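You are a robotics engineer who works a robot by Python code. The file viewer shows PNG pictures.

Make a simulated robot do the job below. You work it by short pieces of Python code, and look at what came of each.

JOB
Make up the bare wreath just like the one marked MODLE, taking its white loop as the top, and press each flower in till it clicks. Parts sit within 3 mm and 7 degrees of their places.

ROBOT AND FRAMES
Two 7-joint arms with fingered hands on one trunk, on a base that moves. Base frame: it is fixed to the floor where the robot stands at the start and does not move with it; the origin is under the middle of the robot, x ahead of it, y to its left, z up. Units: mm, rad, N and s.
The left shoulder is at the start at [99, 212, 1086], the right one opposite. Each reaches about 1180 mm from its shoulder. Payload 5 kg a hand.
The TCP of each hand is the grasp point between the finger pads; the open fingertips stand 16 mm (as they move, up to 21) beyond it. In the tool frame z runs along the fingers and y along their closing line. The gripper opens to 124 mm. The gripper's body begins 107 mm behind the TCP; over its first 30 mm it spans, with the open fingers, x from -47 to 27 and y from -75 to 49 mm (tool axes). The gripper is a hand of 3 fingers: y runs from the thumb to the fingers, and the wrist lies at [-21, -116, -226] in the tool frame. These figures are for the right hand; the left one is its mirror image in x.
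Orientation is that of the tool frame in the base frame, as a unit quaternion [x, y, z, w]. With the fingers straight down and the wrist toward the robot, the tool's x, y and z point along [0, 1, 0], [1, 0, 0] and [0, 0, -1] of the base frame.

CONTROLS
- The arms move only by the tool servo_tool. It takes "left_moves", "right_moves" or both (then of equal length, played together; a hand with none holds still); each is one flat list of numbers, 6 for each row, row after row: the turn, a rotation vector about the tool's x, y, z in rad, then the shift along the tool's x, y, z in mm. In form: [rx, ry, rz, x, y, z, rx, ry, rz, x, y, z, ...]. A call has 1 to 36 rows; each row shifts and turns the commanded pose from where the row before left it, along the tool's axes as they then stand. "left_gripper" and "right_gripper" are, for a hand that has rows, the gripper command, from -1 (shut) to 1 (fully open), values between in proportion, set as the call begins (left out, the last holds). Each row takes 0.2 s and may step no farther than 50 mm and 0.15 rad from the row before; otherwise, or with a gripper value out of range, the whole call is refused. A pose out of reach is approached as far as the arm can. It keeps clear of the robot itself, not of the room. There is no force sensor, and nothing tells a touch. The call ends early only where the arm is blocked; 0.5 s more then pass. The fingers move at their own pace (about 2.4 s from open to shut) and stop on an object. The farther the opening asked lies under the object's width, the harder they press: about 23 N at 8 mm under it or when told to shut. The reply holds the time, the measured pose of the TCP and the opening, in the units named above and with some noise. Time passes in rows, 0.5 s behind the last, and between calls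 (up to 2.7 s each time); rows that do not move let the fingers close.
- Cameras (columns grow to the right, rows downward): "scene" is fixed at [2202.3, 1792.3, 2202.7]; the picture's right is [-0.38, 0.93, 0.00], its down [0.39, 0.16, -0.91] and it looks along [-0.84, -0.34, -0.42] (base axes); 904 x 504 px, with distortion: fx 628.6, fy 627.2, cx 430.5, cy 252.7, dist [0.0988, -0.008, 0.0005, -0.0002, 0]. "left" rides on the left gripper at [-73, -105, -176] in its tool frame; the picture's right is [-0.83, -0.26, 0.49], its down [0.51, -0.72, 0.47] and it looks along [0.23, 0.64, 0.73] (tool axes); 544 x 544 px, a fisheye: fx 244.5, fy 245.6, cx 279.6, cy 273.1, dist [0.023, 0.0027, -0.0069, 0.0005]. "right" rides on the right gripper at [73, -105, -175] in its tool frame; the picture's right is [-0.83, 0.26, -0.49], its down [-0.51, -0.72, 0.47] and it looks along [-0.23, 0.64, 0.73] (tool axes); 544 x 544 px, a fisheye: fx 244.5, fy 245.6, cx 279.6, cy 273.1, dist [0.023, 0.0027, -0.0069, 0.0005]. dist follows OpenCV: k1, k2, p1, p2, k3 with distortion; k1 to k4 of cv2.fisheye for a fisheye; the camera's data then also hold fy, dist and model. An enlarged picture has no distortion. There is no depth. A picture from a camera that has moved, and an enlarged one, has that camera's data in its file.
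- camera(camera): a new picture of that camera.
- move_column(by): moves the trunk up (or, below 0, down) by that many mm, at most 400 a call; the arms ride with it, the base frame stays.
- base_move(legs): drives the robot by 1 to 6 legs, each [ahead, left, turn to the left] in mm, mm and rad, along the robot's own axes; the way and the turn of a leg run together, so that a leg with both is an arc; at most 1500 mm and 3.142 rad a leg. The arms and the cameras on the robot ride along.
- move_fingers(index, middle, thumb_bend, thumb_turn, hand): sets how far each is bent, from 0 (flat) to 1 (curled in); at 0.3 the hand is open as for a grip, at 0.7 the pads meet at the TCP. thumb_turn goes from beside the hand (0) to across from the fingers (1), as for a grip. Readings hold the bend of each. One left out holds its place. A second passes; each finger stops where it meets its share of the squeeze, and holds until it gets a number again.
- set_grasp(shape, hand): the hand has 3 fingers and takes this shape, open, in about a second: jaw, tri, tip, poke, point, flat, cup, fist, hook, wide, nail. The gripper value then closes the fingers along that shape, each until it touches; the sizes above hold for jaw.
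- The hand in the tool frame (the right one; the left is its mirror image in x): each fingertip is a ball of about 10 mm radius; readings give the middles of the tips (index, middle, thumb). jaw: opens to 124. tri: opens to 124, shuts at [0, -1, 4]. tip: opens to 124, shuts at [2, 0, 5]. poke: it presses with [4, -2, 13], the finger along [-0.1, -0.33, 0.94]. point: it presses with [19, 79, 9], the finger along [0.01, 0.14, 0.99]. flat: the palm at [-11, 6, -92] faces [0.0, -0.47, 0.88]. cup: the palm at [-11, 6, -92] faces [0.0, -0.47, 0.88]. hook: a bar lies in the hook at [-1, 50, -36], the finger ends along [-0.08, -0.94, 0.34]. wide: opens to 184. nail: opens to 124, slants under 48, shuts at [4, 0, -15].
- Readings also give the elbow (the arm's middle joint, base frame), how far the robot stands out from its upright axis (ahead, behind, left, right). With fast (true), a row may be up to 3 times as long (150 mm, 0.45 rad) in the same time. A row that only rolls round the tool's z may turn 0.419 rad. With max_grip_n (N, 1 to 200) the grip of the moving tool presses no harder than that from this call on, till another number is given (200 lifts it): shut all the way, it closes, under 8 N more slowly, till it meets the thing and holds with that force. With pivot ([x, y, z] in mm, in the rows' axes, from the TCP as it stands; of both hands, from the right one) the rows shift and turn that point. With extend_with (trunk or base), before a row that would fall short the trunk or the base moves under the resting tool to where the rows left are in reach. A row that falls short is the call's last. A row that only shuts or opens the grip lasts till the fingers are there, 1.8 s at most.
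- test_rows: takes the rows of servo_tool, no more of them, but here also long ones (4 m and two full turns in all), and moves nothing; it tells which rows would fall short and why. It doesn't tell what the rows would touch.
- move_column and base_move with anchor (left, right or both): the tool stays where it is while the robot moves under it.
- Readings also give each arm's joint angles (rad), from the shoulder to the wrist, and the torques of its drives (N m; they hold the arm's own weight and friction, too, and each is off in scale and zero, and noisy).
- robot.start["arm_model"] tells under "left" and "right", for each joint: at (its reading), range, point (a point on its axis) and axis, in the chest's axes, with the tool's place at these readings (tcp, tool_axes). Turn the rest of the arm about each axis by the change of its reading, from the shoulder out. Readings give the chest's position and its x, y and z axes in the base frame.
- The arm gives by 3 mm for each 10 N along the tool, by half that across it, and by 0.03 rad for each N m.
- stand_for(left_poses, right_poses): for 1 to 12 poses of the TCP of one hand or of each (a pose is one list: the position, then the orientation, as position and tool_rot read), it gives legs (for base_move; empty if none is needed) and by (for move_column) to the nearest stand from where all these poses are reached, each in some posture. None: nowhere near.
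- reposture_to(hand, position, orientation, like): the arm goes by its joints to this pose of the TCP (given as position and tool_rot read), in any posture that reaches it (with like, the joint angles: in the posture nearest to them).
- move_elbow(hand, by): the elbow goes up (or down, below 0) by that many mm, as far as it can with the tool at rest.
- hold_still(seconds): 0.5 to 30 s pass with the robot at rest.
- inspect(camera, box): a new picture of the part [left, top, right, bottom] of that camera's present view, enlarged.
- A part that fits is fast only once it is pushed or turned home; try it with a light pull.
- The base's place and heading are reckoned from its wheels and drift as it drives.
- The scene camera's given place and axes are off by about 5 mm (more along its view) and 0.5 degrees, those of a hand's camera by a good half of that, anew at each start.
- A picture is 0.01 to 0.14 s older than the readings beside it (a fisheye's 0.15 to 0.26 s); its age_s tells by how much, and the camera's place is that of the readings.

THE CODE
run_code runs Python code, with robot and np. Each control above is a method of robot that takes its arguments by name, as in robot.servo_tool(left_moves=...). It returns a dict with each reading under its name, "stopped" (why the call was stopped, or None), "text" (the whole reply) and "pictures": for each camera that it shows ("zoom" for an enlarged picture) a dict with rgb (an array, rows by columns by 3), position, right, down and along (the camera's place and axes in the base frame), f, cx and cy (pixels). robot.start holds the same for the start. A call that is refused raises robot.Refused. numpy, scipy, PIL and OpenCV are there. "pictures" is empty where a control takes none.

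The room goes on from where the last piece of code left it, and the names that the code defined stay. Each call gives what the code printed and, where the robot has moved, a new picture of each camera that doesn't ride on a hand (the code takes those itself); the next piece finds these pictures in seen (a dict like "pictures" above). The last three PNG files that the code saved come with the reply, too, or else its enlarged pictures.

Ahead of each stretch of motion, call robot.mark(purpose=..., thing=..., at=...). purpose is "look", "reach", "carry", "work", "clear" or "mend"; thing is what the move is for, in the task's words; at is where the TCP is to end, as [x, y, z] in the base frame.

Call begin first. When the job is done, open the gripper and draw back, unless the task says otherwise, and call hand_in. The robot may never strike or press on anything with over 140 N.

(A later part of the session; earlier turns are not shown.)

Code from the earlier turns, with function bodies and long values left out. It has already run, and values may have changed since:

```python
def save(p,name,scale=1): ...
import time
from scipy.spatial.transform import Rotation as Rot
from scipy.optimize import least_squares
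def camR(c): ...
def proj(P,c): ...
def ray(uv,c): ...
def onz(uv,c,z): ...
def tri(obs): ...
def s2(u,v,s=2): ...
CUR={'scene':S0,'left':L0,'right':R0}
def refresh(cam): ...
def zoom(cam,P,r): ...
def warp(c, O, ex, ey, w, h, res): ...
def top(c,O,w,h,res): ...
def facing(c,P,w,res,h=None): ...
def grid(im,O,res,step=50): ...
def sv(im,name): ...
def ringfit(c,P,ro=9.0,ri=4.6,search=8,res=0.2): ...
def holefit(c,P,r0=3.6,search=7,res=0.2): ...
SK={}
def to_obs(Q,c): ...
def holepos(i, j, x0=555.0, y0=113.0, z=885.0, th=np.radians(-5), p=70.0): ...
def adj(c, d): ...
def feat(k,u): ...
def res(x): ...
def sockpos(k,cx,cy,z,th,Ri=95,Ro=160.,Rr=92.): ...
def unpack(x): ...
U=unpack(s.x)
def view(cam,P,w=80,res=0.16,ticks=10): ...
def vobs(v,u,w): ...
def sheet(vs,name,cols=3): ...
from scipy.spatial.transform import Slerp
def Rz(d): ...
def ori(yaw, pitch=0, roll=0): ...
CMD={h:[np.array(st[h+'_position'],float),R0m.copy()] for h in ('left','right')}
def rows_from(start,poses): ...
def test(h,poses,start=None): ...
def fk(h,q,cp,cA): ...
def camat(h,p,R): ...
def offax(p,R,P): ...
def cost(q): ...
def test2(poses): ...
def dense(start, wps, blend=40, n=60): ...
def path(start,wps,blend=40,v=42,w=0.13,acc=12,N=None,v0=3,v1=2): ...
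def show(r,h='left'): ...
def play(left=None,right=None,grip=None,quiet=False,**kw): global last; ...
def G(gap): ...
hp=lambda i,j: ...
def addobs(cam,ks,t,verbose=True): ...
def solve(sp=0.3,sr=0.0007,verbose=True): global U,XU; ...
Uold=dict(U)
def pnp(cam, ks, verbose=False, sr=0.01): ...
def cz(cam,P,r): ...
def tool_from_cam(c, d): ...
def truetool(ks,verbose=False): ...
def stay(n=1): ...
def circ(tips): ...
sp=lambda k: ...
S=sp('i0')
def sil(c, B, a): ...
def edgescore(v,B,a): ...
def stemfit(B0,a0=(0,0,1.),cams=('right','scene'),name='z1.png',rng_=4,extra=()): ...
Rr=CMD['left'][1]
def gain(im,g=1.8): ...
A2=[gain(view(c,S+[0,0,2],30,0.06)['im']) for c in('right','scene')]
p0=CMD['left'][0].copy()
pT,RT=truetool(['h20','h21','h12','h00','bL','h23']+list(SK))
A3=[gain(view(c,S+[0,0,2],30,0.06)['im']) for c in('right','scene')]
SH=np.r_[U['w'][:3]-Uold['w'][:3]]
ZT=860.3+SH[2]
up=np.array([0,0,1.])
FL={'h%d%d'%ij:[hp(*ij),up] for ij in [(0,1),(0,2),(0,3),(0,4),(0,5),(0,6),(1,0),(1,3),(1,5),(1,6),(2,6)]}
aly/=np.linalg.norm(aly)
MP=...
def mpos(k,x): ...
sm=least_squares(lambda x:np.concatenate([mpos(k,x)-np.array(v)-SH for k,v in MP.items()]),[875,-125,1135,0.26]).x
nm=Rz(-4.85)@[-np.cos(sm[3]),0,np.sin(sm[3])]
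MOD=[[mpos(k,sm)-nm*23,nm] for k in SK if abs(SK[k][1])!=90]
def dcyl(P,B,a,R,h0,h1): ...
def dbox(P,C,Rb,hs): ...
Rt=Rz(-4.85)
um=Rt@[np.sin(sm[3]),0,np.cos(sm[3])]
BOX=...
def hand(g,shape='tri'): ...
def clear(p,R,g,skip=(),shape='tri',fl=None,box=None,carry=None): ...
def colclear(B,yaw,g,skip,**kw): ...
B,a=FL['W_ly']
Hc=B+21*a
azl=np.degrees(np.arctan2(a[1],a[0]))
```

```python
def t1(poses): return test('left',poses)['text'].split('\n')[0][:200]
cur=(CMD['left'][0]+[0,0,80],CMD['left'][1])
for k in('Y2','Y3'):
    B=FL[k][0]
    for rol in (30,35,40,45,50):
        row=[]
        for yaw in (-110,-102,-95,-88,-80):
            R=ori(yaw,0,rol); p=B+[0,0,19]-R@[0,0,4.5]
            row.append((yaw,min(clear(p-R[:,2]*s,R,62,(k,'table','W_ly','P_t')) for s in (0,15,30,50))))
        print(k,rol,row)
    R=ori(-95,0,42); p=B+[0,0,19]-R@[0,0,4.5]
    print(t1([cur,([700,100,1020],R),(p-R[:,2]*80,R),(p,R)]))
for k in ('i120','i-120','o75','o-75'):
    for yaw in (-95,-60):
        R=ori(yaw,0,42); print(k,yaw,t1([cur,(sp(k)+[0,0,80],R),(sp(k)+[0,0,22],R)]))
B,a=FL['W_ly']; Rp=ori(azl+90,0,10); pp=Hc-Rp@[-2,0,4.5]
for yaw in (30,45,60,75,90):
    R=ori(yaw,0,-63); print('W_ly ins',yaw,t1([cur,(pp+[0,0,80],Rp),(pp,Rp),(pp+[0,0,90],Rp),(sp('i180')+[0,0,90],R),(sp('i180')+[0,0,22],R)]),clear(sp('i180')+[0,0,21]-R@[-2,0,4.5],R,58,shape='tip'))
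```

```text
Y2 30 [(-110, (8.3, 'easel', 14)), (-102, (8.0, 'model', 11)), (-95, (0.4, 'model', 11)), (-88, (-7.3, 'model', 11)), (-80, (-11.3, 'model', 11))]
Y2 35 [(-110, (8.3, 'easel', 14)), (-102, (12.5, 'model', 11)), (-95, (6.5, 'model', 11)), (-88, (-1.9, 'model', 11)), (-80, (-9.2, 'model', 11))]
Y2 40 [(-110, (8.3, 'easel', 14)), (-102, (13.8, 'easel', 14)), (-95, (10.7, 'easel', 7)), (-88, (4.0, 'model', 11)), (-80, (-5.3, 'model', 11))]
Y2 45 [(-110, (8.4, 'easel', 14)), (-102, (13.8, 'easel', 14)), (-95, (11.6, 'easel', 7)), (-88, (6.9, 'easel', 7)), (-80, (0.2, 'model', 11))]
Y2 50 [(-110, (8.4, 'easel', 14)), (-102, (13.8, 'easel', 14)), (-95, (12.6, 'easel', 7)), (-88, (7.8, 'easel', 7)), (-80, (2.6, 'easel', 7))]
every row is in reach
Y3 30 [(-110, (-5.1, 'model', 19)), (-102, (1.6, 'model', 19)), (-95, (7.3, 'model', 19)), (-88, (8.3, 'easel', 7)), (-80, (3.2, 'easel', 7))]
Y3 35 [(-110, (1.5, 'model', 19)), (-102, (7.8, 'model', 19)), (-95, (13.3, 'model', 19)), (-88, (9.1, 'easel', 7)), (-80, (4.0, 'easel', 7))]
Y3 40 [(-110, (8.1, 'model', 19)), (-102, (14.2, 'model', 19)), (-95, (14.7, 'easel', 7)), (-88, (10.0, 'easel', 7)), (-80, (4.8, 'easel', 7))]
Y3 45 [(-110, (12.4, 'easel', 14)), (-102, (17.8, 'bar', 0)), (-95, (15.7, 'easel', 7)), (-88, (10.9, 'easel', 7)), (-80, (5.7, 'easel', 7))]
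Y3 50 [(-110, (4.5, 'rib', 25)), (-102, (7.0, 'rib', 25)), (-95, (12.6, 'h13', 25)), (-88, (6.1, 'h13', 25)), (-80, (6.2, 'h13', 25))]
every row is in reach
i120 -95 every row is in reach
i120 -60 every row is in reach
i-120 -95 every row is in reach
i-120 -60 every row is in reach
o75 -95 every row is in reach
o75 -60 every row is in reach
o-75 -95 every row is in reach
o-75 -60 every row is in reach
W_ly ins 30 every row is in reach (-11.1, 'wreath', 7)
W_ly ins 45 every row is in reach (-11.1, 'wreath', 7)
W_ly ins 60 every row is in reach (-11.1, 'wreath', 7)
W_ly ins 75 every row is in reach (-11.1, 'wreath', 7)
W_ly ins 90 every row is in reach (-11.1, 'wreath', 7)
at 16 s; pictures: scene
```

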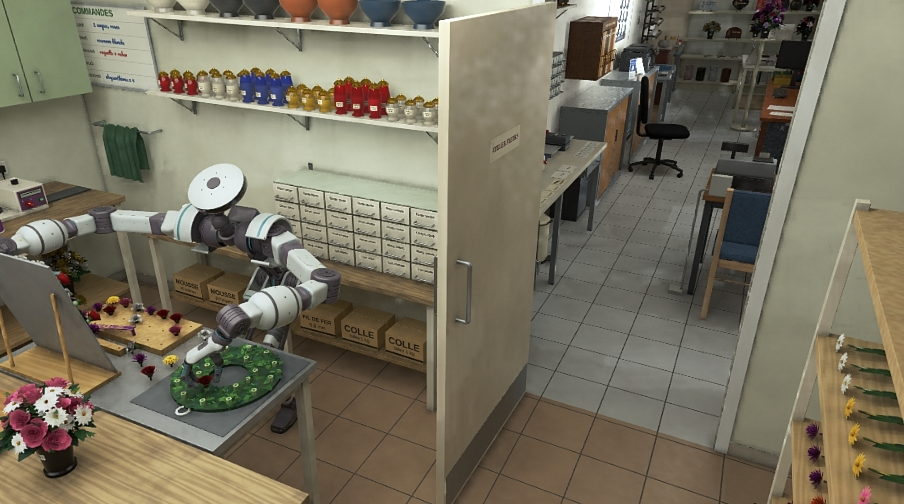

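```python
COL={'h01':'R','h02':'R','h15':'R','R_t':'R','h04':'W','h13':'W','W_t':'W','W5':'W','W_ly':'W','h06':'Y','Y_t':'Y','Y2':'Y','Y3':'Y','h03':'P','h16':'P','h26':'P','P_t':'P','rib':'B'}
TC={'o45':'R','o-45':'R','o105':'R','o-105':'R','o15':'W','o-15':'W','i60':'W','i-60':'W','i180':'W','o75':'Y','o-75':'Y','i120':'Y','i-120':'Y','o135':'P','o-135':'P','o165':'P','o-165':'P','ribT':'B'}
RIBT=(U['w'][:3]+[0,0,29.5],Rz(-4.85),np.array([13,100,2.]))
names=list(COL)+list(TC)+['static']
def pair(poses,g,own,shape='tri'):
    Sx=hand(g,shape); P=np.vstack([p+Sx[:,:3]@R.T for p,R in poses]); rad=np.tile(Sx[:,3],len(poses)); out=np.full(len(names),99.)
    for i,n in enumerate(names[:-1]):
        if n==own: continue
        if n=='rib': d=dbox(P,*BOX['rib'])
        elif n=='ribT': d=dbox(P,*RIBT)
        else:
            B,a=FL[n] if n in FL else (sp(n),up); d=dcyl(P,B,a,25,10,33)
        out[i]=(d-rad).min()
    s=[dcyl(P,*FL[n],25,10,33) for n in('i0','h05','h10')]+[dcyl(P,B,a,26,0,35) for B,a in MOD]+[dbox(P,*BOX['easel'])]
    out[-1]=min((d-rad).min() for d in s); return out
YW=np.arange(-110,51,7.5)
TAB={}
def col(p,R): return [(p-R[:,2]*s,R) for s in (0,8,16,30)]
for k in COL:
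    if k=='rib': R=ori(9.4); TAB[k]=(np.array([9.4]),np.array([pair(col(BOX['rib'][0]+[0,0,5],R),40,k)]))
    elif k=='W_ly': TAB[k]=(np.array([62.]),np.array([pair(col(pp,Rp),60,k,'tip')]))
    elif k in('Y2','Y3'): R=ori(-100,0,39); TAB[k]=(np.array([-100.]),np.array([pair(col(FL[k][0]+[0,0,19]-R@[0,0,4.5],R),62,k)]))
    else: TAB[k]=(YW,np.array([pair(col(FL[k][0]+[0,0,25],ori(y)),60,k) for y in YW]))
for k in TC:
    if k=='ribT': TAB[k,'top']=(np.array([-4.85]),np.array([pair(col(RIBT[0]+[0,0,5],ori(-4.85)),36,k)])); continue
    TAB[k,'top']=(YW,np.array([pair(col(sp(k)+[0,0,25],ori(y)),54,k) for y in YW]))
    if TC[k]=='Y': Y_=np.arange(-110,-49,7.5); TAB[k,'Y']=(Y_,np.array([pair(col(sp(k)+[0,0,19]-ori(y,0,39)@[0,0,4.5],ori(y,0,39)),54,k) for y in Y_]))
    if TC[k]=='W': Y_=np.arange(30,91,7.5); TAB[k,'L']=(Y_,np.array([pair([(sp(k)+[0,0,21+dz]-ori(y,0,-63)@[-2,0,4.5],ori(y,0,-63)) for dz in(0,15,30)],54,k,'tip') for y in Y_]))
idx={n:i for i,n in enumerate(names)}
def evalplan(plan,verbose=False,done=(),yaw0=-50):
    pres=np.zeros(len(names),bool); pres[:len(COL)]=True; pres[-1]=True
    for s,t in done: pres[idx[s]]=False; pres[idx[t]]=True
    prevY=np.array([yaw0]); cost=np.zeros(1); back=[]; info=[]
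    for s,t in plan:
        for key,own in ((s,s),((t,'L' if s=='W_ly' else 'Y' if s in('Y2','Y3') else 'top'),t)):
            Y_,T=TAB[key]; c=T[:,pres].min(1); pen=np.maximum(13-c,0)**2*1.5+np.maximum(Y_-20,0)*0.3+np.maximum(-85-Y_,0)*0.3
            M=cost[:,None]+np.abs(prevY[:,None]-Y_[None])*0.5; j=M.argmin(0); cost=M.min(0)+pen; prevY=Y_; back.append(j); info.append((own,Y_,c))
            pres[idx[own]]=(own==t)
    if not verbose: return cost.min()
    j=cost.argmin(); out=[]
    for b,(own,Y_,c) in zip(back[::-1],info[::-1]): out.append((own,float(Y_[j]),round(float(c[j]),1))); j=b[j]
    return out[::-1]
import random
def sa(plan,fixed=0,it=9000,**kw):
    cur=list(plan); c=evalplan(cur,**kw); best=(c,cur)
    for k in range(it):
        T=40*(1-k/it)+0.5; n=list(cur); i,j=random.sample(range(fixed,len(n)),2); m=random.random()
        if m<0.5: n.insert(j,n.pop(i))
        else:
            js=[q for q in range(fixed,len(n)) if q!=i and COL[n[q][0]]==COL[n[i][0]]]
            if not js: continue
            j=random.choice(js)
            if m<0.75: n[i],n[j]=(n[i][0],n[j][1]),(n[j][0],n[i][1])
            else: n[i],n[j]=(n[j][0],n[i][1]),(n[i][0],n[j][1])
        e=evalplan(n,**kw)
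        if e<c or random.random()<np.exp((c-e)/T):
            cur,c=n,e
            if c<best[0]: best=(c,cur)
    return best
plan0=[('h13','i60'),('W_t','i-60'),('P_t','o135'),('W_ly','i180'),('Y2','i120'),('Y3','i-120'),('rib','ribT'),('h04','o15'),('W5','o-15'),('R_t','o45'),('h01','o-45'),('h02','o105'),('h15','o-105'),('Y_t','o75'),('h26','o-135'),('h16','o165'),('h03','o-165'),('h06','o-75')]
t0=time.time()
for seed in range(3):
    random.seed(seed); c,pl=sa(plan0,fixed=0); v=evalplan(pl,True); print(round(c),time.time()-t0); print('\n'.join(str(v[i:i+2]) for i in range(0,len(v),2)))
```

```text
296 19.228150606155396
[('P_t', -80.0, 23.8), ('o-135', -80.0, 155.6)]
[('Y3', -100.0, 14.4), ('i120', -80.0, 80.9)]
[('h13', -80.0, 25.2), ('i60', -80.0, 33.3)]
[('h26', -80.0, 25.2), ('o-165', -80.0, 22.9)]
[('R_t', -80.0, 49.0), ('o105', -42.5, 16.7)]
[('W_ly', 62.0, 19.1), ('i-60', 30.0, 26.9)]
[('h04', 10.0, 23.7), ('o15', 10.0, 18.3)]
[('W5', 10.0, 27.7), ('i180', 10.0, 18.3)]
[('h02', -27.5, 18.0), ('o-45', -50.0, 33.9)]
[('h16', -50.0, 12.7), ('o165', -57.5, 17.5)]
[('Y_t', -80.0, 30.9), ('i-120', -80.0, 18.6)]
[('h15', -80.0, 35.7), ('o45', -80.0, 18.6)]
[('h03', -80.0, 43.8), ('o135', -95.0, 12.7)]
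[('Y2', -100.0, 14.0), ('o75', -65.0, 11.8)]
[('h01', -65.0, 60.6), ('o-105', -35.0, 17.6)]
[('W_t', -35.0, 18.9), ('o-15', -27.5, 17.5)]
[('rib', 9.4, 50.4), ('ribT', -4.85, 15.5)]
[('h06', 2.5, 29.1), ('o-75', 25.0, 12.5)]
305 38.51508903503418
[('h15', 40.0, 12.7), ('o45', 40.0, 44.9)]
[('W_ly', 62.0, 12.1), ('i-60', 30.0, 64.8)]
[('P_t', 10.0, 23.3), ('o-135', 10.0, 72.3)]
[('W_t', 10.0, 58.6), ('o15', 10.0, 18.3)]
[('h16', -80.0, 23.7), ('o-165', -80.0, 22.9)]
[('W5', -80.0, 39.1), ('i60', -87.5, 12.9)]
[('Y3', -100.0, 14.4), ('i-120', -95.0, 11.7)]
[('h13', -95.0, 22.2), ('i180', -95.0, 22.7)]
[('Y2', -100.0, 14.0), ('i120', -65.0, 13.7)]
[('h01', -35.0, 12.5), ('o-105', -35.0, 17.6)]
[('h26', -35.0, 63.9), ('o165', -35.0, 17.8)]
[('h03', -35.0, 12.5), ('o135', -35.0, 11.5)]
[('R_t', -35.0, 13.5), ('o-45', -35.0, 22.7)]
[('h04', -27.5, 18.0), ('o-15', -27.5, 17.5)]
[('h02', -27.5, 56.6), ('o105', 2.5, 17.5)]
[('rib', 9.4, 50.4), ('ribT', -4.85, 15.5)]
[('Y_t', 2.5, 48.9), ('o-75', 25.0, 12.5)]
[('h06', -35.0, 24.8), ('o75', -35.0, 12.7)]
267 54.52861547470093
[('W5', -80.0, 39.1), ('i-60', -102.5, 13.2)]
[('Y3', -100.0, 14.4), ('i-120', -87.5, 52.1)]
[('P_t', -87.5, 19.8), ('o-135', -87.5, 12.9)]
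[('h26', -87.5, 30.5), ('o-165', -87.5, 17.5)]
[('h13', -87.5, 29.7), ('i180', -87.5, 16.9)]
[('Y2', -100.0, 14.0), ('i120', -65.0, 13.7)]
[('h16', -50.0, 12.7), ('o165', -50.0, 22.9)]
[('h15', -50.0, 12.9), ('o-105', -35.0, 17.6)]
[('h03', -35.0, 12.5), ('o135', -35.0, 11.5)]
[('R_t', -35.0, 13.5), ('o-45', -35.0, 22.7)]
[('h01', -27.5, 18.0), ('o105', 2.5, 17.5)]
[('Y_t', 2.5, 48.9), ('o-75', 25.0, 12.5)]
[('W_ly', 62.0, 19.1), ('o15', 52.5, 8.4)]
[('h04', 10.0, 35.7), ('i60', 10.0, 15.9)]
[('rib', 9.4, 50.4), ('ribT', -4.85, 15.5)]
[('W_t', -27.5, 25.7), ('o-15', -27.5, 17.5)]
[('h06', -42.5, 18.8), ('o75', -42.5, 15.7)]
[('h02', -72.5, 92.5), ('o45', -72.5, 13.0)]
at 16 s; pictures: none, as the robot has not moved
```

```python
res_=[]
for head in ([('W_t','i-60'),('P_t','o-135'),('W_ly','i60')],[('W_t','i-60'),('P_t','o135'),('W_ly','i180')],[('W_t','o-15'),('W_ly','i-60')]):
    us={s for s,t in head}; ut={t for s,t in head}; rest=[]
    for c in 'WRYPB': rest+=list(zip([k for k in COL if COL[k]==c and k not in us],[k for k in TC if TC[k]==c and k not in ut]))
    for seed in range(2):
        random.seed(seed); c,pl=sa(head+rest,fixed=len(head),it=8000); res_.append((c,pl)); print(round(c))
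res_.sort(key=lambda x:x[0])
for c,pl in res_[:3]:
    v=evalplan(pl,True); print(round(c)); print('\n'.join(str(v[i:i+2]) for i in range(0,len(v),2)))
```

```text
294
305
365
367
318
299
294
[('W_t', -42.5, 13.4), ('i-60', -20.0, 19.4)]
[('P_t', -20.0, 18.2), ('o-135', -20.0, 70.9)]
[('W_ly', 62.0, 19.1), ('i60', 67.5, 12.4)]
[('h26', -80.0, 25.2), ('o-165', -80.0, 22.9)]
[('Y2', -100.0, 14.0), ('i-120', -95.0, 11.7)]
[('h13', -95.0, 22.2), ('i180', -95.0, 22.7)]
[('Y3', -100.0, 14.4), ('i120', -65.0, 13.7)]
[('h16', -50.0, 12.7), ('o165', -50.0, 22.9)]
[('R_t', -50.0, 24.5), ('o-45', -50.0, 33.9)]
[('h15', -50.0, 12.9), ('o-105', -35.0, 17.6)]
[('h03', -35.0, 12.5), ('o135', -35.0, 11.5)]
[('h01', -27.5, 18.0), ('o45', 17.5, 16.7)]
[('W5', 17.5, 30.1), ('o15', 17.5, 17.7)]
[('Y_t', 17.5, 51.6), ('o-75', 25.0, 12.5)]
[('h02', 10.0, 54.4), ('o105', 10.0, 22.9)]
[('rib', 9.4, 50.4), ('ribT', -4.85, 15.5)]
[('h04', -27.5, 18.0), ('o-15', -27.5, 17.5)]
[('h06', -35.0, 24.8), ('o75', -35.0, 12.7)]
299
[('W_t', -42.5, 13.4), ('o-15', -42.5, 35.3)]
[('W_ly', 62.0, 12.1), ('i-60', 30.0, 62.7)]
[('W5', 10.0, 27.7), ('o15', 10.0, 18.3)]
[('h04', -12.5, 15.3), ('i60', -50.0, 56.4)]
[('h26', -50.0, 12.9), ('o-135', -50.0, 76.1)]
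[('h16', -50.0, 12.7), ('o-165', -80.0, 22.9)]
[('Y2', -100.0, 14.0), ('i-120', -95.0, 11.7)]
[('h13', -95.0, 34.3), ('i180', -95.0, 22.7)]
[('Y3', -100.0, 14.4), ('i120', -72.5, 11.2)]
[('h15', -72.5, 30.6), ('o45', -72.5, 13.0)]
[('h03', -42.5, 18.8), ('o165', -42.5, 21.4)]
[('R_t', -42.5, 18.8), ('o-105', -35.0, 17.6)]
[('P_t', -35.0, 14.9), ('o135', -35.0, 11.5)]
[('h01', -27.5, 18.0), ('o-45', -20.0, 9.7)]
[('h02', -20.0, 54.6), ('o105', 2.5, 17.5)]
[('h06', 2.5, 29.1), ('o-75', 25.0, 12.5)]
[('rib', 9.4, 50.4), ('ribT', -4.85, 15.5)]
[('Y_t', -35.0, 23.8), ('o75', -35.0, 12.7)]
305
[('W_t', -42.5, 13.4), ('i-60', -20.0, 19.4)]
[('P_t', -20.0, 18.2), ('o-135', -20.0, 70.9)]
[('W_ly', 62.0, 19.1), ('i60', 67.5, 12.4)]
[('h15', 40.0, 12.7), ('o-45', -27.5, 16.9)]
[('h01', -27.5, 18.0), ('o45', -80.0, 18.6)]
[('Y3', -100.0, 14.4), ('i-120', -95.0, 11.7)]
[('h26', -87.5, 39.4), ('o-165', -87.5, 17.5)]
[('h13', -87.5, 29.7), ('i180', -87.5, 16.9)]
[('Y2', -100.0, 14.0), ('i120', -65.0, 13.7)]
[('h16', -65.0, 17.3), ('o165', -57.5, 17.5)]
[('R_t', -57.5, 30.6), ('o-105', -35.0, 17.6)]
[('W5', -35.0, 53.4), ('o-15', -35.0, 12.5)]
[('h03', -35.0, 12.5), ('o135', -35.0, 11.5)]
[('h04', -27.5, 18.0), ('o15', 10.0, 18.3)]
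[('h02', 10.0, 54.4), ('o105', 10.0, 22.9)]
[('Y_t', 10.0, 55.1), ('o-75', 25.0, 12.5)]
[('rib', 9.4, 50.4), ('ribT', -4.85, 15.5)]
[('h06', -35.0, 24.8), ('o75', -35.0, 12.7)]
at 16 s; pictures: none, as the robot has not moved
```

```python
PLAN=res_[0][1]; DONE=[]
OFF=np.array([0.8,0.9,0])      # where a flower's axis best lies in the tool frame
EL=[(np.array([618,38,912.]),np.array([-1.8,0.5,-0.2])),(np.array([849,436,943.]),np.array([-0.9,0.7,0.4]))]
def Eat(P):
    w=np.array([1/(np.linalg.norm((P-p)[:2])**2+60**2)**1.5*1.05**i for i,(p,e) in enumerate(EL)]); return (w[:,None]*np.array([e for p,e in EL])).sum(0)/w.sum()
def check(pa,g,skip=(),shape='tri',carry=None):
    c=[clear(p+Eat(p),R,g,skip,shape,carry=carry) for p,R in pa]; i=int(np.argmin([x[0] for x in c])); print(' rows',len(pa),'min clearance',c[i],'at row',i); return c[i][0]
def fly(tgt,R,zt=992,lift=24,drop=28,**kw):
    p0,R0_=CMD['left']; d=np.linalg.norm((tgt-p0)[:2]); b=min(80,d/2)
    sl=Slerp([0,1],Rot.from_matrix([R0_,R]))
    return path(CMD['left'],[([p0[0],p0[1],zt],R0_),([tgt[0],tgt[1],zt],R),(tgt,R)],blend=[(max(zt-p0[2]-lift,1),b),(b,max(zt-tgt[2]-drop,1))],**kw)
HOLES=['h%d%d'%(i,j) for i in range(3) for j in range(7)]+['bL','bR']
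def feats(n=12,cam='left'):
    c=adj(CUR[cam],U[cam]); ks=[k for k in HOLES+list(SK) if k not in FL and not(k=='h22' and 'rib' in BOX)]
    out=[]
    for k in ks:
        P=feat(k,U); uv=proj(P,c); X=(P-c['position'])
        if np.hypot(uv[0]-279.6,uv[1]-273.1)>235: continue
        if cam=='left' and CUR[cam] is not None and uv[0]<275 and 195<uv[1]<400-max(0,uv[0]-240)*0: continue
        out.append((np.linalg.norm(X),k))
    return [k for d,k in sorted(out)[:n]]
def tt(n=14,learn=True):
    global pT,RT
    refresh('left'); pT,RT=truetool(feats(n))
    if learn: EL.append((pT.copy(),pT-CMD['left'][0]))
    return pT,RT
NM={'R':'red flower','W':'white flower','Y':'yellow flower','P':'purple flower','B':'ribbon'}
def reach(k,yaw,h=25.5,g=62,run=True):
    R=ori(yaw); P=FL[k][0]+[0,0,h]-R@OFF; tgt=P-Eat(P)
    pa=stay(1)+fly(tgt,R); c=check(pa[1:],g,skip=('table',))
    if c<2 or not run: return pa
    robot.mark(purpose='reach',thing=NM[COL[k]],at=tgt.tolist())
    r=play(pa,grip=G(g+1.4)); tt()
    print(' flower in tool',(FL[k][0]-pT)@RT)
def three(P,name='z1.png',w=100):
    refresh('right'); vs=[view(c,P,w,w/500) for c in('left','right','scene')]; sheet(vs,name); return vs
reach('W_t',-20)
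vs=three(FL['W_t'][0]+[0,0,10])
```

```text
rows 15 min clearance (6.4, 'i0', 7) at row 0
t 20.9 stop None left pos [589.8 205.7 903.6] err [ 0.71 -1.48  3.44] rot err deg [-0.12 -0.23  0.05] gap 64.5 
  tips [[-12.7, 42.7, 5.0], [12.9, 41.4, 3.5], [0.5, -43.2, 3.3]] bend [0.48, 0.5, 0.5, 1.0] 
  q [2.154, 1.258, -1.403, 2.417, 1.166, -1.222, 0.878] elbow [277.0, 655.3, 1083.9] chest z 1098.9 
  tau [21.12, -0.42, 10.59, 2.19, -0.74, 0.15, 0.07]
 pnp left 10 pts, median/max err 0.07 0.20 bad: [] d [-0.14 -0.04 -0.01] [-1.35  1.47  4.71]
 true [589.3  206.74 903.38] true-read [-0.14  0.2  -0.04] true-cmd [ 0.21 -0.43  3.22] rot true-cmd deg [ 0.09 -0.24 -0.23]
 flower in tool [ 0.96 -1.31 28.85]
at 21 s; pictures: scene, z1.png
```

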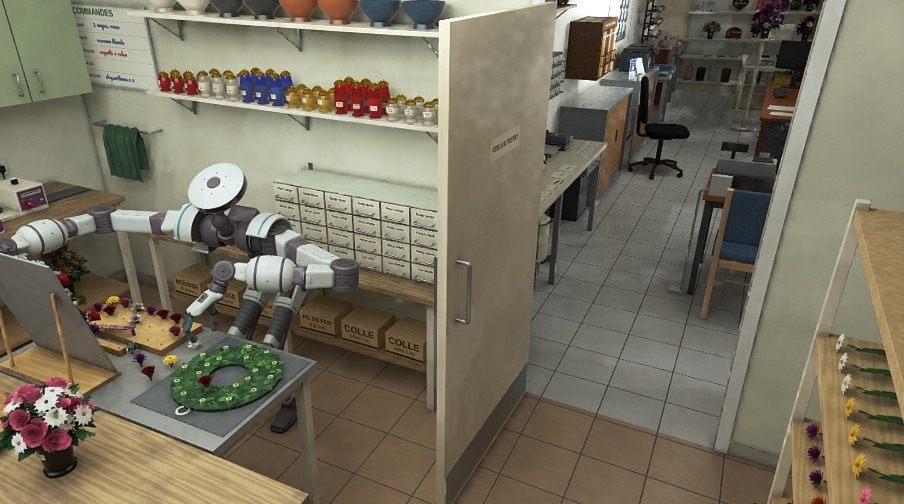

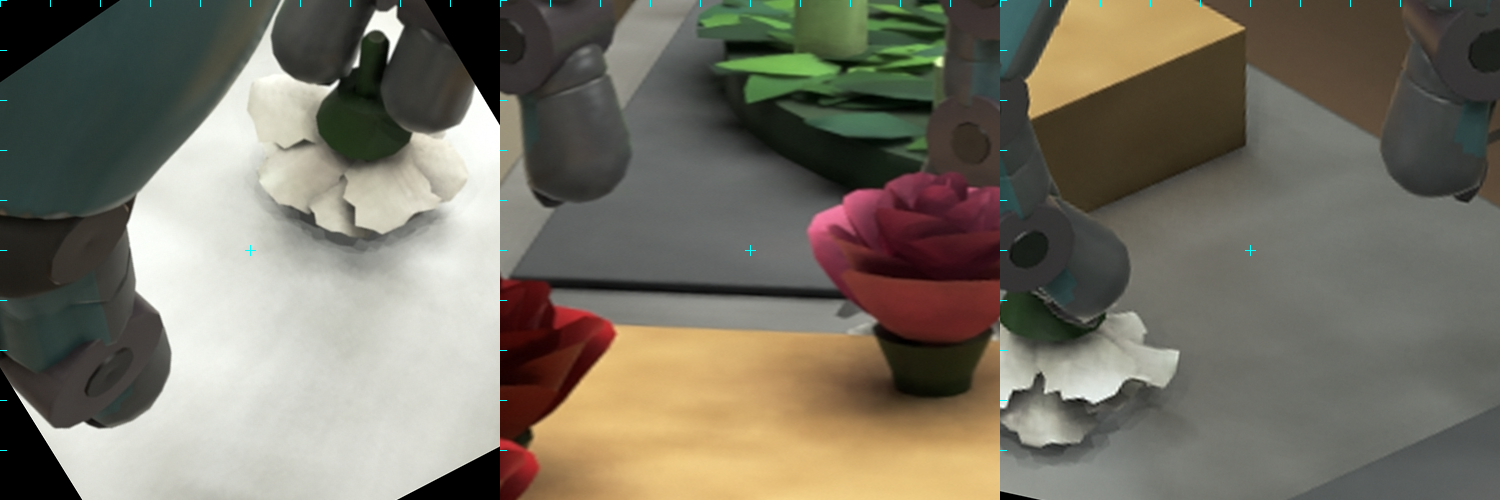

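```python
EL.pop()
print(np.array([p for p,R in path([sp('i0')+[0,0,26],ori(-50)],[([848,436,992],ori(-50)),([589,207,992],ori(-20)),([589,207,900],ori(-20))],blend=[(50,80),(80,64)])])[-8:])
p0=CMD['left'][0].copy(); Rr=CMD['left'][1]
robot.mark(purpose='mend',thing='white flower',at=(p0+[0,0,60]).tolist())
r=play(path(CMD['left'],[(p0+[0,0,60],Rr)],v=20,acc=6)); tt()
vs=three([620,195,880])
```

```text
[[686.   292.77 992.  ]
 [654.87 265.24 992.  ]
 [623.94 237.9  988.42]
 [599.52 216.3  970.38]
 [589.92 207.82 942.87]
 [589.   207.   920.4 ]
 [589.   207.   906.09]
 [589.   207.   900.  ]]
t 22.6 stop None left pos [588.5 206.6 960.4] err [-0.59 -0.58  0.24] rot err deg [ 0.03  0.16 -0.04] gap 63.1 
  tips [[-11.0, 41.2, 4.8], [13.1, 41.4, 4.9], [0.5, -43.2, 3.3]] bend [0.5, 0.5, 0.5, 1.0] 
  q [2.248, 1.239, -1.347, 2.393, 1.306, -1.3, 0.85] elbow [288.8, 654.3, 1105.9] chest z 1099.4 
  tau [26.51, -3.54, 13.69, -1.2, -1.27, 0.85, 0.06]
 pnp left 14 pts, median/max err 0.06 0.29 bad: [] d [0.21 0.69 1.61] [ 0.51 -0.06  4.01]
 true [588.09 206.2  958.06] true-read [ 0.8   0.39 -1.48] true-cmd [-1.   -0.98 -2.1 ] rot true-cmd deg [ 0.16  0.1  -0.24]
at 23 s; pictures: scene, z1.png
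```

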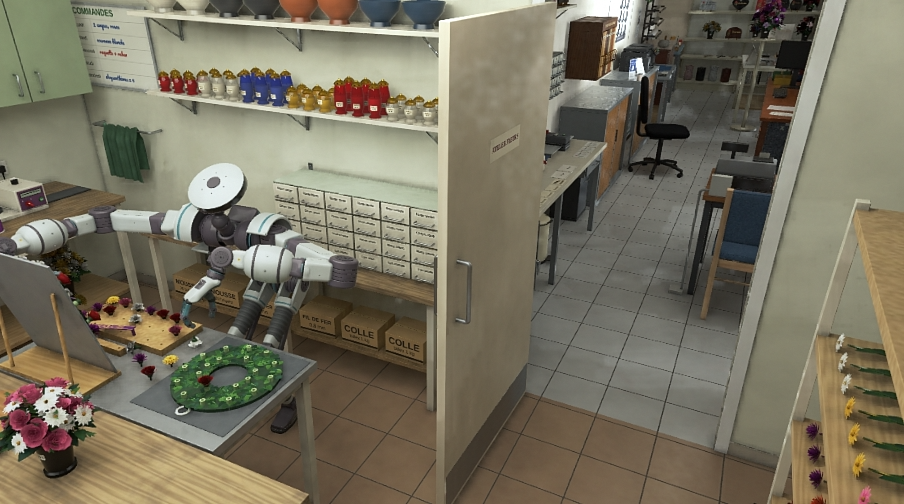

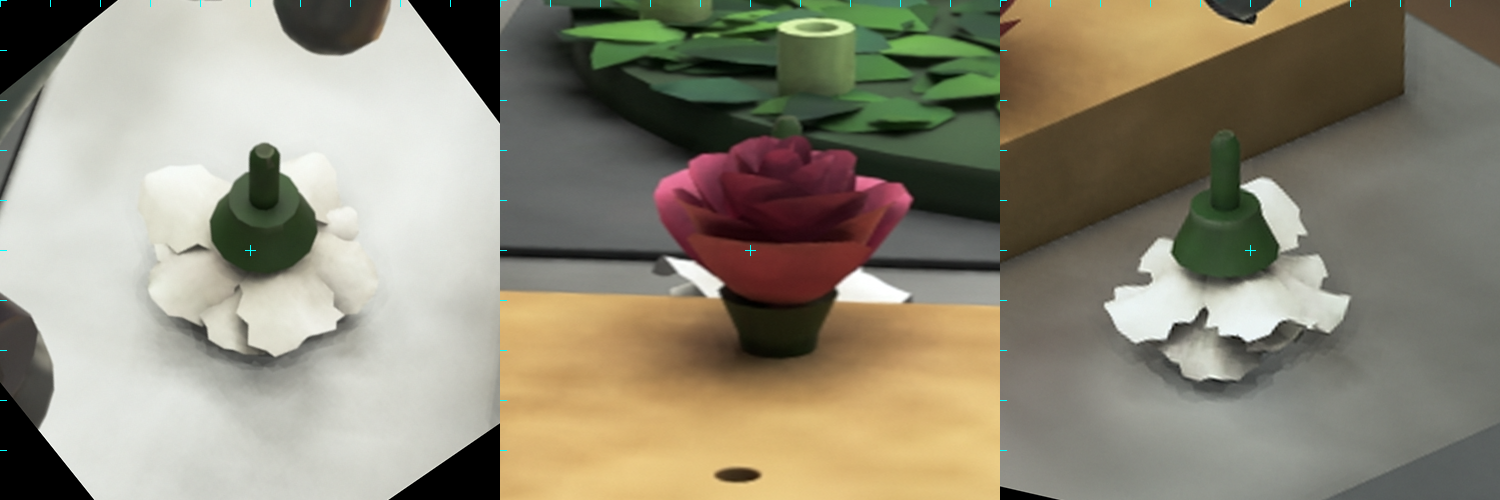

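```python
tp=tri([vobs(vs[0],264,150),vobs(vs[2],225,133)]); bs=tri([vobs(vs[0],265,203),vobs(vs[2],225,205)]); print(tp,bs,ZT)
FL['W_t']=[np.r_[(tp[0][:2]+bs[0][:2])/2,bs[0][2]],-up]
sheet([view('scene',FL[k][0]+[0,0,5]) for k in('P_t','Y_t','R_t','W_ly','i0')]+[view('right',FL['W5'][0]+[0,0,5])],'z1.png')
```

```text
(array([624.84, 192.96, 908.02]), [0.0, 0.0]) (array([624.32, 192.5 , 891.02]), [0.1, 0.1]) 858.5373658404764
at 23 s; pictures: z1.png
```

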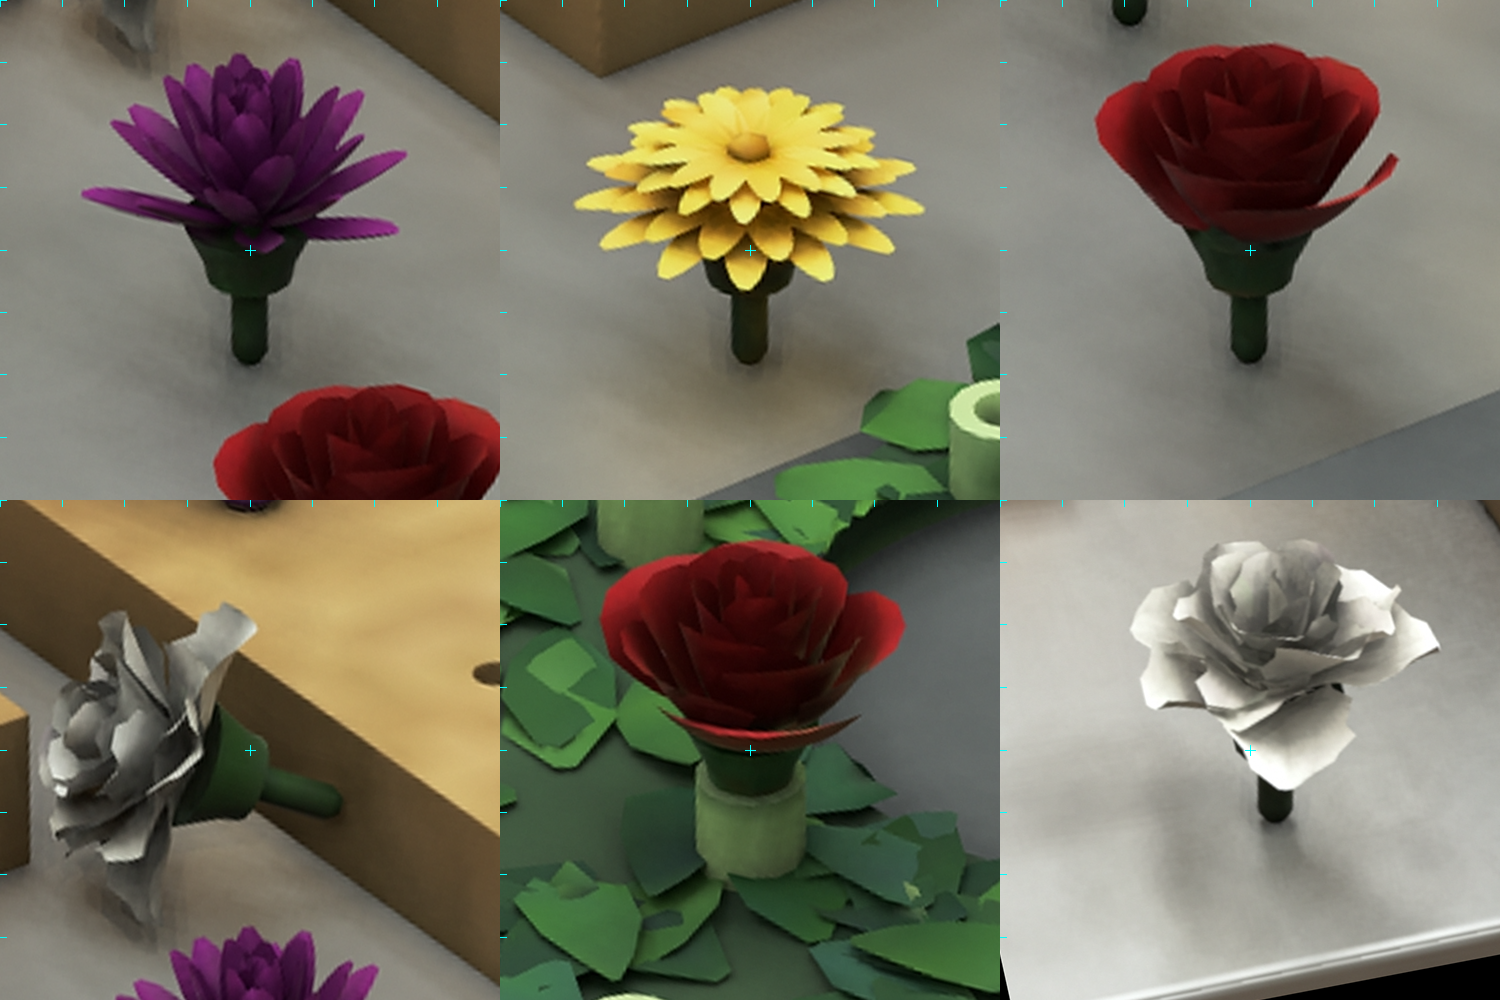

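```python
def reach(k,yaw,h=25.5,g=64,above=38,run=True,first=True):
    R=ori(yaw); P=FL[k][0]+[0,0,h+above]-R@OFF; tgt=P-Eat(P)
    pa=(stay(1) if first else [])+fly(tgt,R,zt=max(985,CMD['left'][0][2]+1),drop=5,lift=24 if first else 0); c=check(pa[1:],g,skip=('table',))
    if c<2 or not run: return pa
    robot.mark(purpose='reach',thing=NM[COL[k]],at=(tgt-[0,0,above]).tolist())
    r=play(pa,grip=G(g+1.4)); tt()
    print(' flower in tool',(FL[k][0]-pT)@RT)
def down(k,h=25.5,off=OFF):
    R=CMD['left'][1]; P=FL[k][0]+[0,0,h]-R@off; d=P-pT; p0=CMD['left'][0].copy()
    dxy=d*[1,1,0]; pa=[(p0+dxy*a+[0,0,d[2]*b],R) for a,b in ((0.8,0.1),(1,0.33),(1,0.62),(1,0.87),(1,1))]
    robot.mark(purpose='reach',thing=NM[COL[k]],at=(p0+d).tolist())
    r=play(pa); tt(); print(' flower in tool',(FL[k][0]-pT)@RT)
reach('P_t',-20,g=66,first=False)
vs=three(FL['P_t'][0]+[0,0,30],w=130)
```

```text
rows 10 min clearance (21.2, 'P_t', 7) at row 9
t 25.3 stop None left pos [800.  106.3 939.7] err [-1.12 -1.97  0.87] rot err deg [ 0.03  0.16 -0.04] gap 65.8 
  tips [[-12.1, 42.8, 5.2], [13.3, 43.3, 5.0], [-0.5, -45.0, 3.8]] bend [0.49, 0.49, 0.5, 1.0] 
  q [2.224, 0.803, -1.436, 1.862, 1.199, -1.227, 0.763] elbow [457.5, 530.6, 1103.2] chest z 1099.3 
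  tau [42.57, -2.96, 17.95, 1.51, -1.21, 1.06, -0.1]
 pnp left 9 pts, median/max err 0.09 0.30 bad: [] d [-0.4   1.02  2.17] [-0.76  2.19  3.27]
 true [800.63 106.61 937.52] true-read [ 0.91  0.91 -2.07] true-cmd [-0.49 -1.66 -1.31] rot true-cmd deg [ 0.19  0.2  -0.22]
 flower in tool [ 1.93 -0.26 62.99]
at 25 s; pictures: scene, z1.png
```

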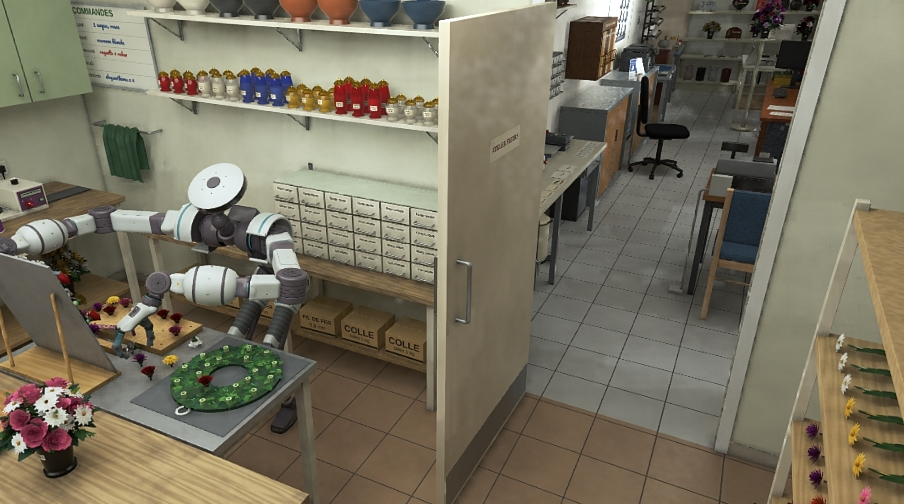

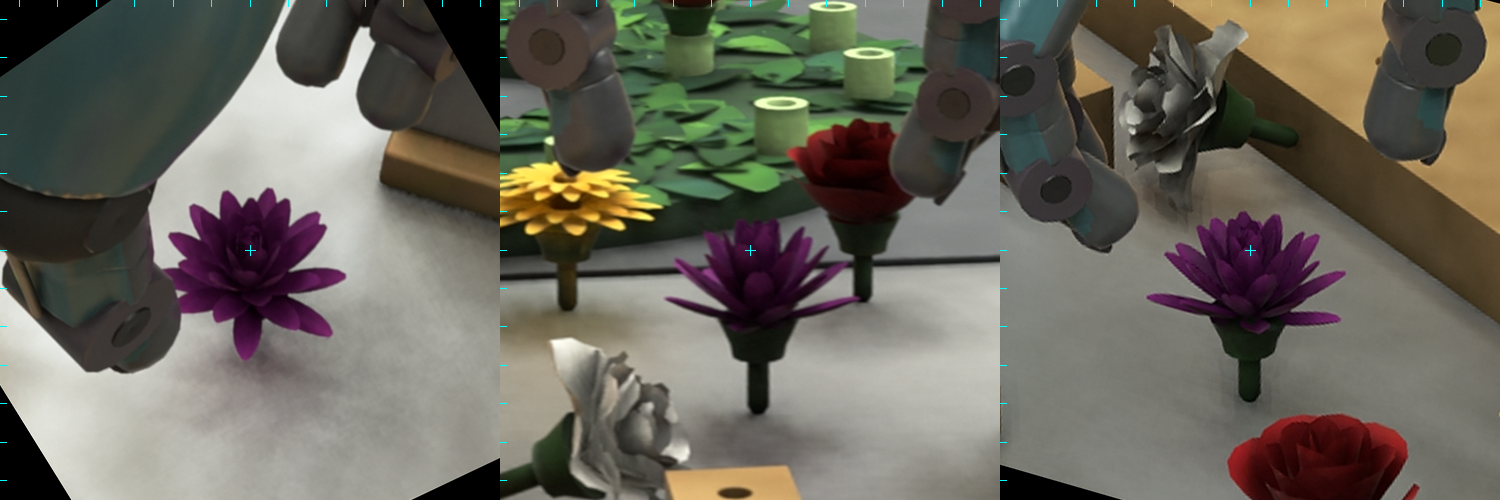

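```python
RF=['h24','bR','bL','h23','h21','h20','h12','o75','o105','i90','i60','o135','i-90','i-60','o-45','o-75','o45','i120','o165']
def three(P,name='z1.png',w=100,do=True):
    if do: pnp('right',[k for k in RF if k not in FL])
    vs=[view(c,P,w,w/500) for c in('left','right','scene')]; sheet(vs,name); return vs
down('P_t')
vs=three(FL['P_t'][0]+[0,0,15],w=110)
```

```text
t 26.7 stop None left pos [799.6 109.5 903.7] err [-0.61 -0.44  2.35] rot err deg [ 0.03  0.16 -0.04] gap 65.8 
  tips [[-12.1, 42.8, 5.2], [13.3, 43.3, 5.0], [-0.5, -45.0, 3.8]] bend [0.49, 0.49, 0.5, 1.0] 
  q [2.171, 0.812, -1.447, 1.876, 1.147, -1.194, 0.775] elbow [456.2, 534.2, 1081.0] chest z 1099.3 
  tau [42.42, -0.44, 15.58, 2.87, -1.23, 1.22, 0.21]
 pnp left 8 pts, median/max err 0.12 0.34 bad: [] d [-0.99 -0.87 -0.04] [1.11 0.73 2.37]
 true [799.69 108.71 903.54] true-read [ 1.07 -0.15  0.97] true-cmd [-0.52 -1.22  2.19] rot true-cmd deg [ 0.19  0.14 -0.24]
 flower in tool [ 0.33  1.17 29.  ]
 pnp right 12 pts, median/max err 0.08 0.46 bad: [] d [1.37 1.37 0.13] [-0.36 -3.29  0.03]
at 27 s; pictures: scene, z1.png
```

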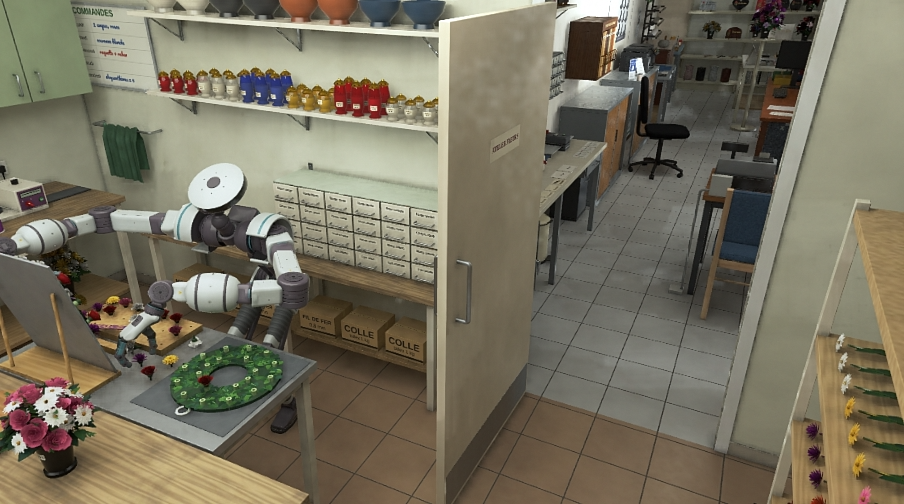

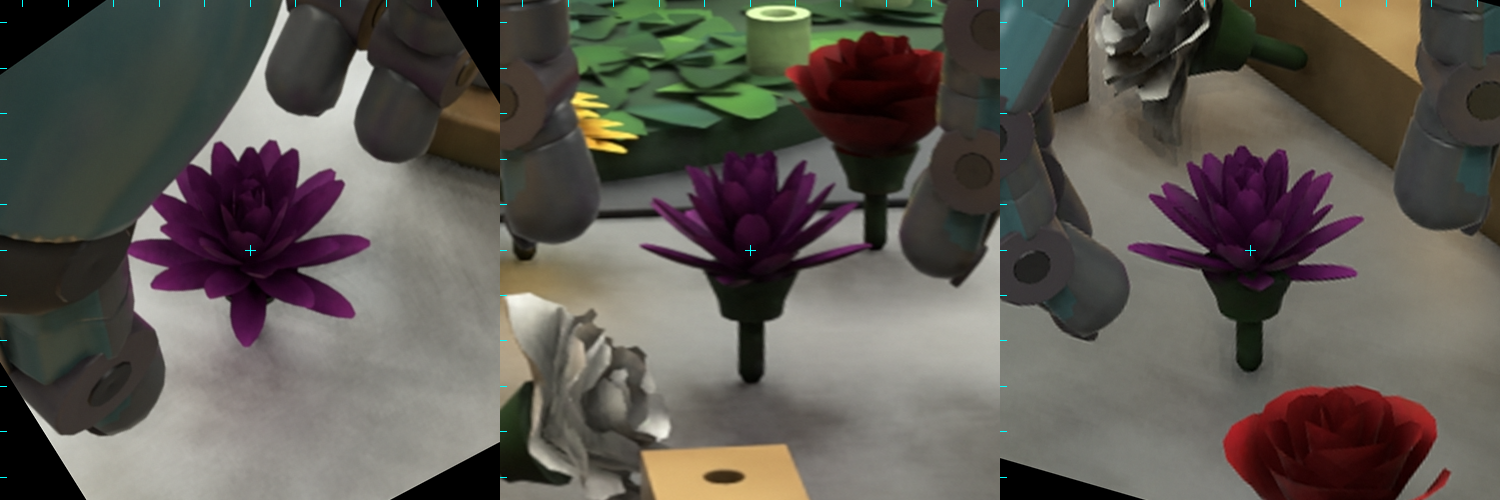

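```python
r=play(stay(1),grip=-1,max_grip_n=12); tt(learn=False)
pnp('right',[k for k in RF if k not in FL])
B,a=stemfit(FL['P_t'][0],extra=[view('left',FL['P_t'][0]+[0,0,15],110,0.22)]); print('moved',B-FL['P_t'][0],'in tool',(B-pT)@RT)
```

```text
t 28.3 stop None left pos [799.6 109.6 903.3] err [-0.61 -0.34  1.95] rot err deg [ 0.03  0.16 -0.04] gap 44.1 
  tips [[-11.9, 30.3, 4.7], [13.3, 28.8, 4.6], [-0.2, -33.8, 2.2]] bend [0.56, 0.57, 0.54, 1.0] 
  q [2.171, 0.812, -1.447, 1.874, 1.147, -1.194, 0.775] elbow [456.2, 534.2, 1081.0] chest z 1099.3 
  tau [43.51, -0.52, 18.49, 3.75, -1.14, 1.28, 0.32]
 pnp left 8 pts, median/max err 0.08 0.44 bad: [] d [-0.23 -0.04  0.87] [1.95 0.4  2.36]
 true [799.73 108.72 901.69] true-read [ 1.01 -0.16 -0.37] true-cmd [-0.48 -1.22  0.34] rot true-cmd deg [ 0.17  0.09 -0.24]
 pnp right 11 pts, median/max err 0.07 0.39 bad: [] d [1.36 1.31 0.  ] [-0.38 -3.32  0.02]
 stem: base [800.39 109.26 875.51] tip [800.53 109.59 859.52] tilt deg [-0.51 -1.17] scores [np.float64(2.99), np.float64(2.99)]
moved [-0.45  0.55  0.98] in tool [ 0.68  0.5  26.18]
at 28 s; pictures: scene, z1.png
```

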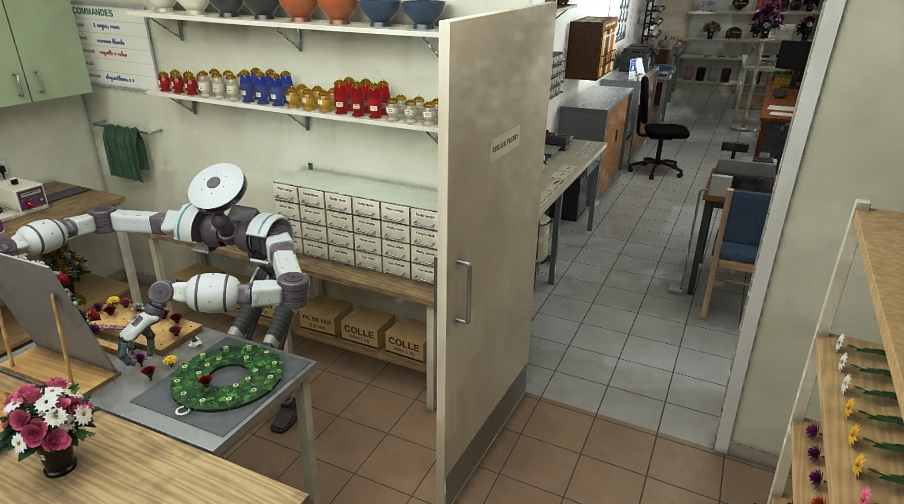

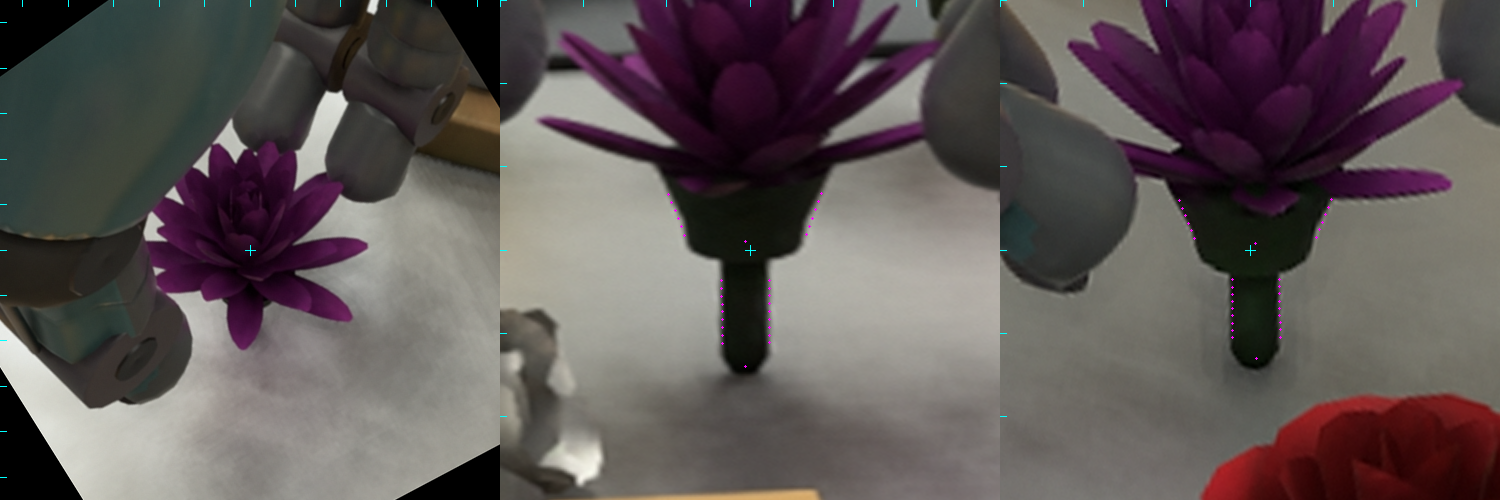

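```python
HELD={}
def carry(k,t,yaw,hov=31,R=None,Bt=None,at=None,**kw):
    # Bt: calyx base in the tool frame
    R=ori(yaw) if R is None else R; Bt=np.array([0.7,0.7,25.5]) if Bt is None else np.array(Bt); at=np.array([0,0,-1.]) if at is None else at
    P=sp(t)+[0,0,hov]-R@Bt; tgt=P-Eat(P); keep=FL.pop(k)
    pa=fly(tgt,R,zt=1000,lift=26,drop=8,**kw); c=check(pa[2:],44,skip=('table',),carry=(Bt,at))
    if c<3: FL[k]=keep; return pa
    HELD.update(k=k,t=t,Bt=Bt)
    robot.mark(purpose='carry',thing=NM[COL[k]],at=tgt.tolist())
    r=play(pa); tt(); measure(at)
def measure(at=np.array([0,0,-1.]),cams=('right','scene')):
    global Bm,am
    pnp('right',[k for k in RF if k not in FL]); S=sp(HELD['t'])
    Bm,am=stemfit(pT+RT@HELD['Bt'],a0=RT@at,cams=cams,extra=[view('left',S+[0,0,22],110,0.22)])
    print(' tip-socket',Bm-17*am-S,'in tool',(Bm-pT)@RT)
carry('P_t','o-135',-20,Bt=[0.7,0.5,26.5])
```

```text
rows 16 min clearance (15.0, 'wreath', 27) at row 15
t 32.4 stop None left pos [649.9 563.5 948.5] err [-0.27 -2.29  0.09] rot err deg [ 0.03  0.16 -0.04] gap 43.2 
  tips [[-13.7, 30.0, 4.7], [11.9, 28.8, 3.8], [0.5, -34.9, 2.5]] bend [0.57, 0.58, 0.56, 1.0] 
  q [2.08, 1.604, -1.269, 1.838, 1.696, -1.105, -0.122] elbow [120.2, 691.8, 1096.9] chest z 1098.8 
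  tau [20.23, 2.52, 16.61, 3.28, -0.17, 1.23, -0.05]
 pnp left 13 pts, median/max err 0.04 0.17 bad: [] d [-0.1  -0.61  0.44] [0.05 1.49 3.73]
 true [649.77 563.92 947.72] true-read [ 0.59 -0.49 -0.05] true-cmd [-0.39 -1.88 -0.69] rot true-cmd deg [ 0.19  0.23 -0.18]
 pnp right 15 pts, median/max err 0.09 0.50 bad: ['i-90'] d [ 1.27  1.53 -0.06] [-0.38 -3.31  0.14]
 stem: base [650.56 564.49 921.43] tip [650.97 564.45 905.43] tilt deg [-1.48  0.13] scores [np.float64(2.84), np.float64(2.57)]
 tip-socket [ 1.02 -1.85 13.6 ] in tool [ 0.76  0.67 26.29]
at 32 s; pictures: scene, z1.png
```

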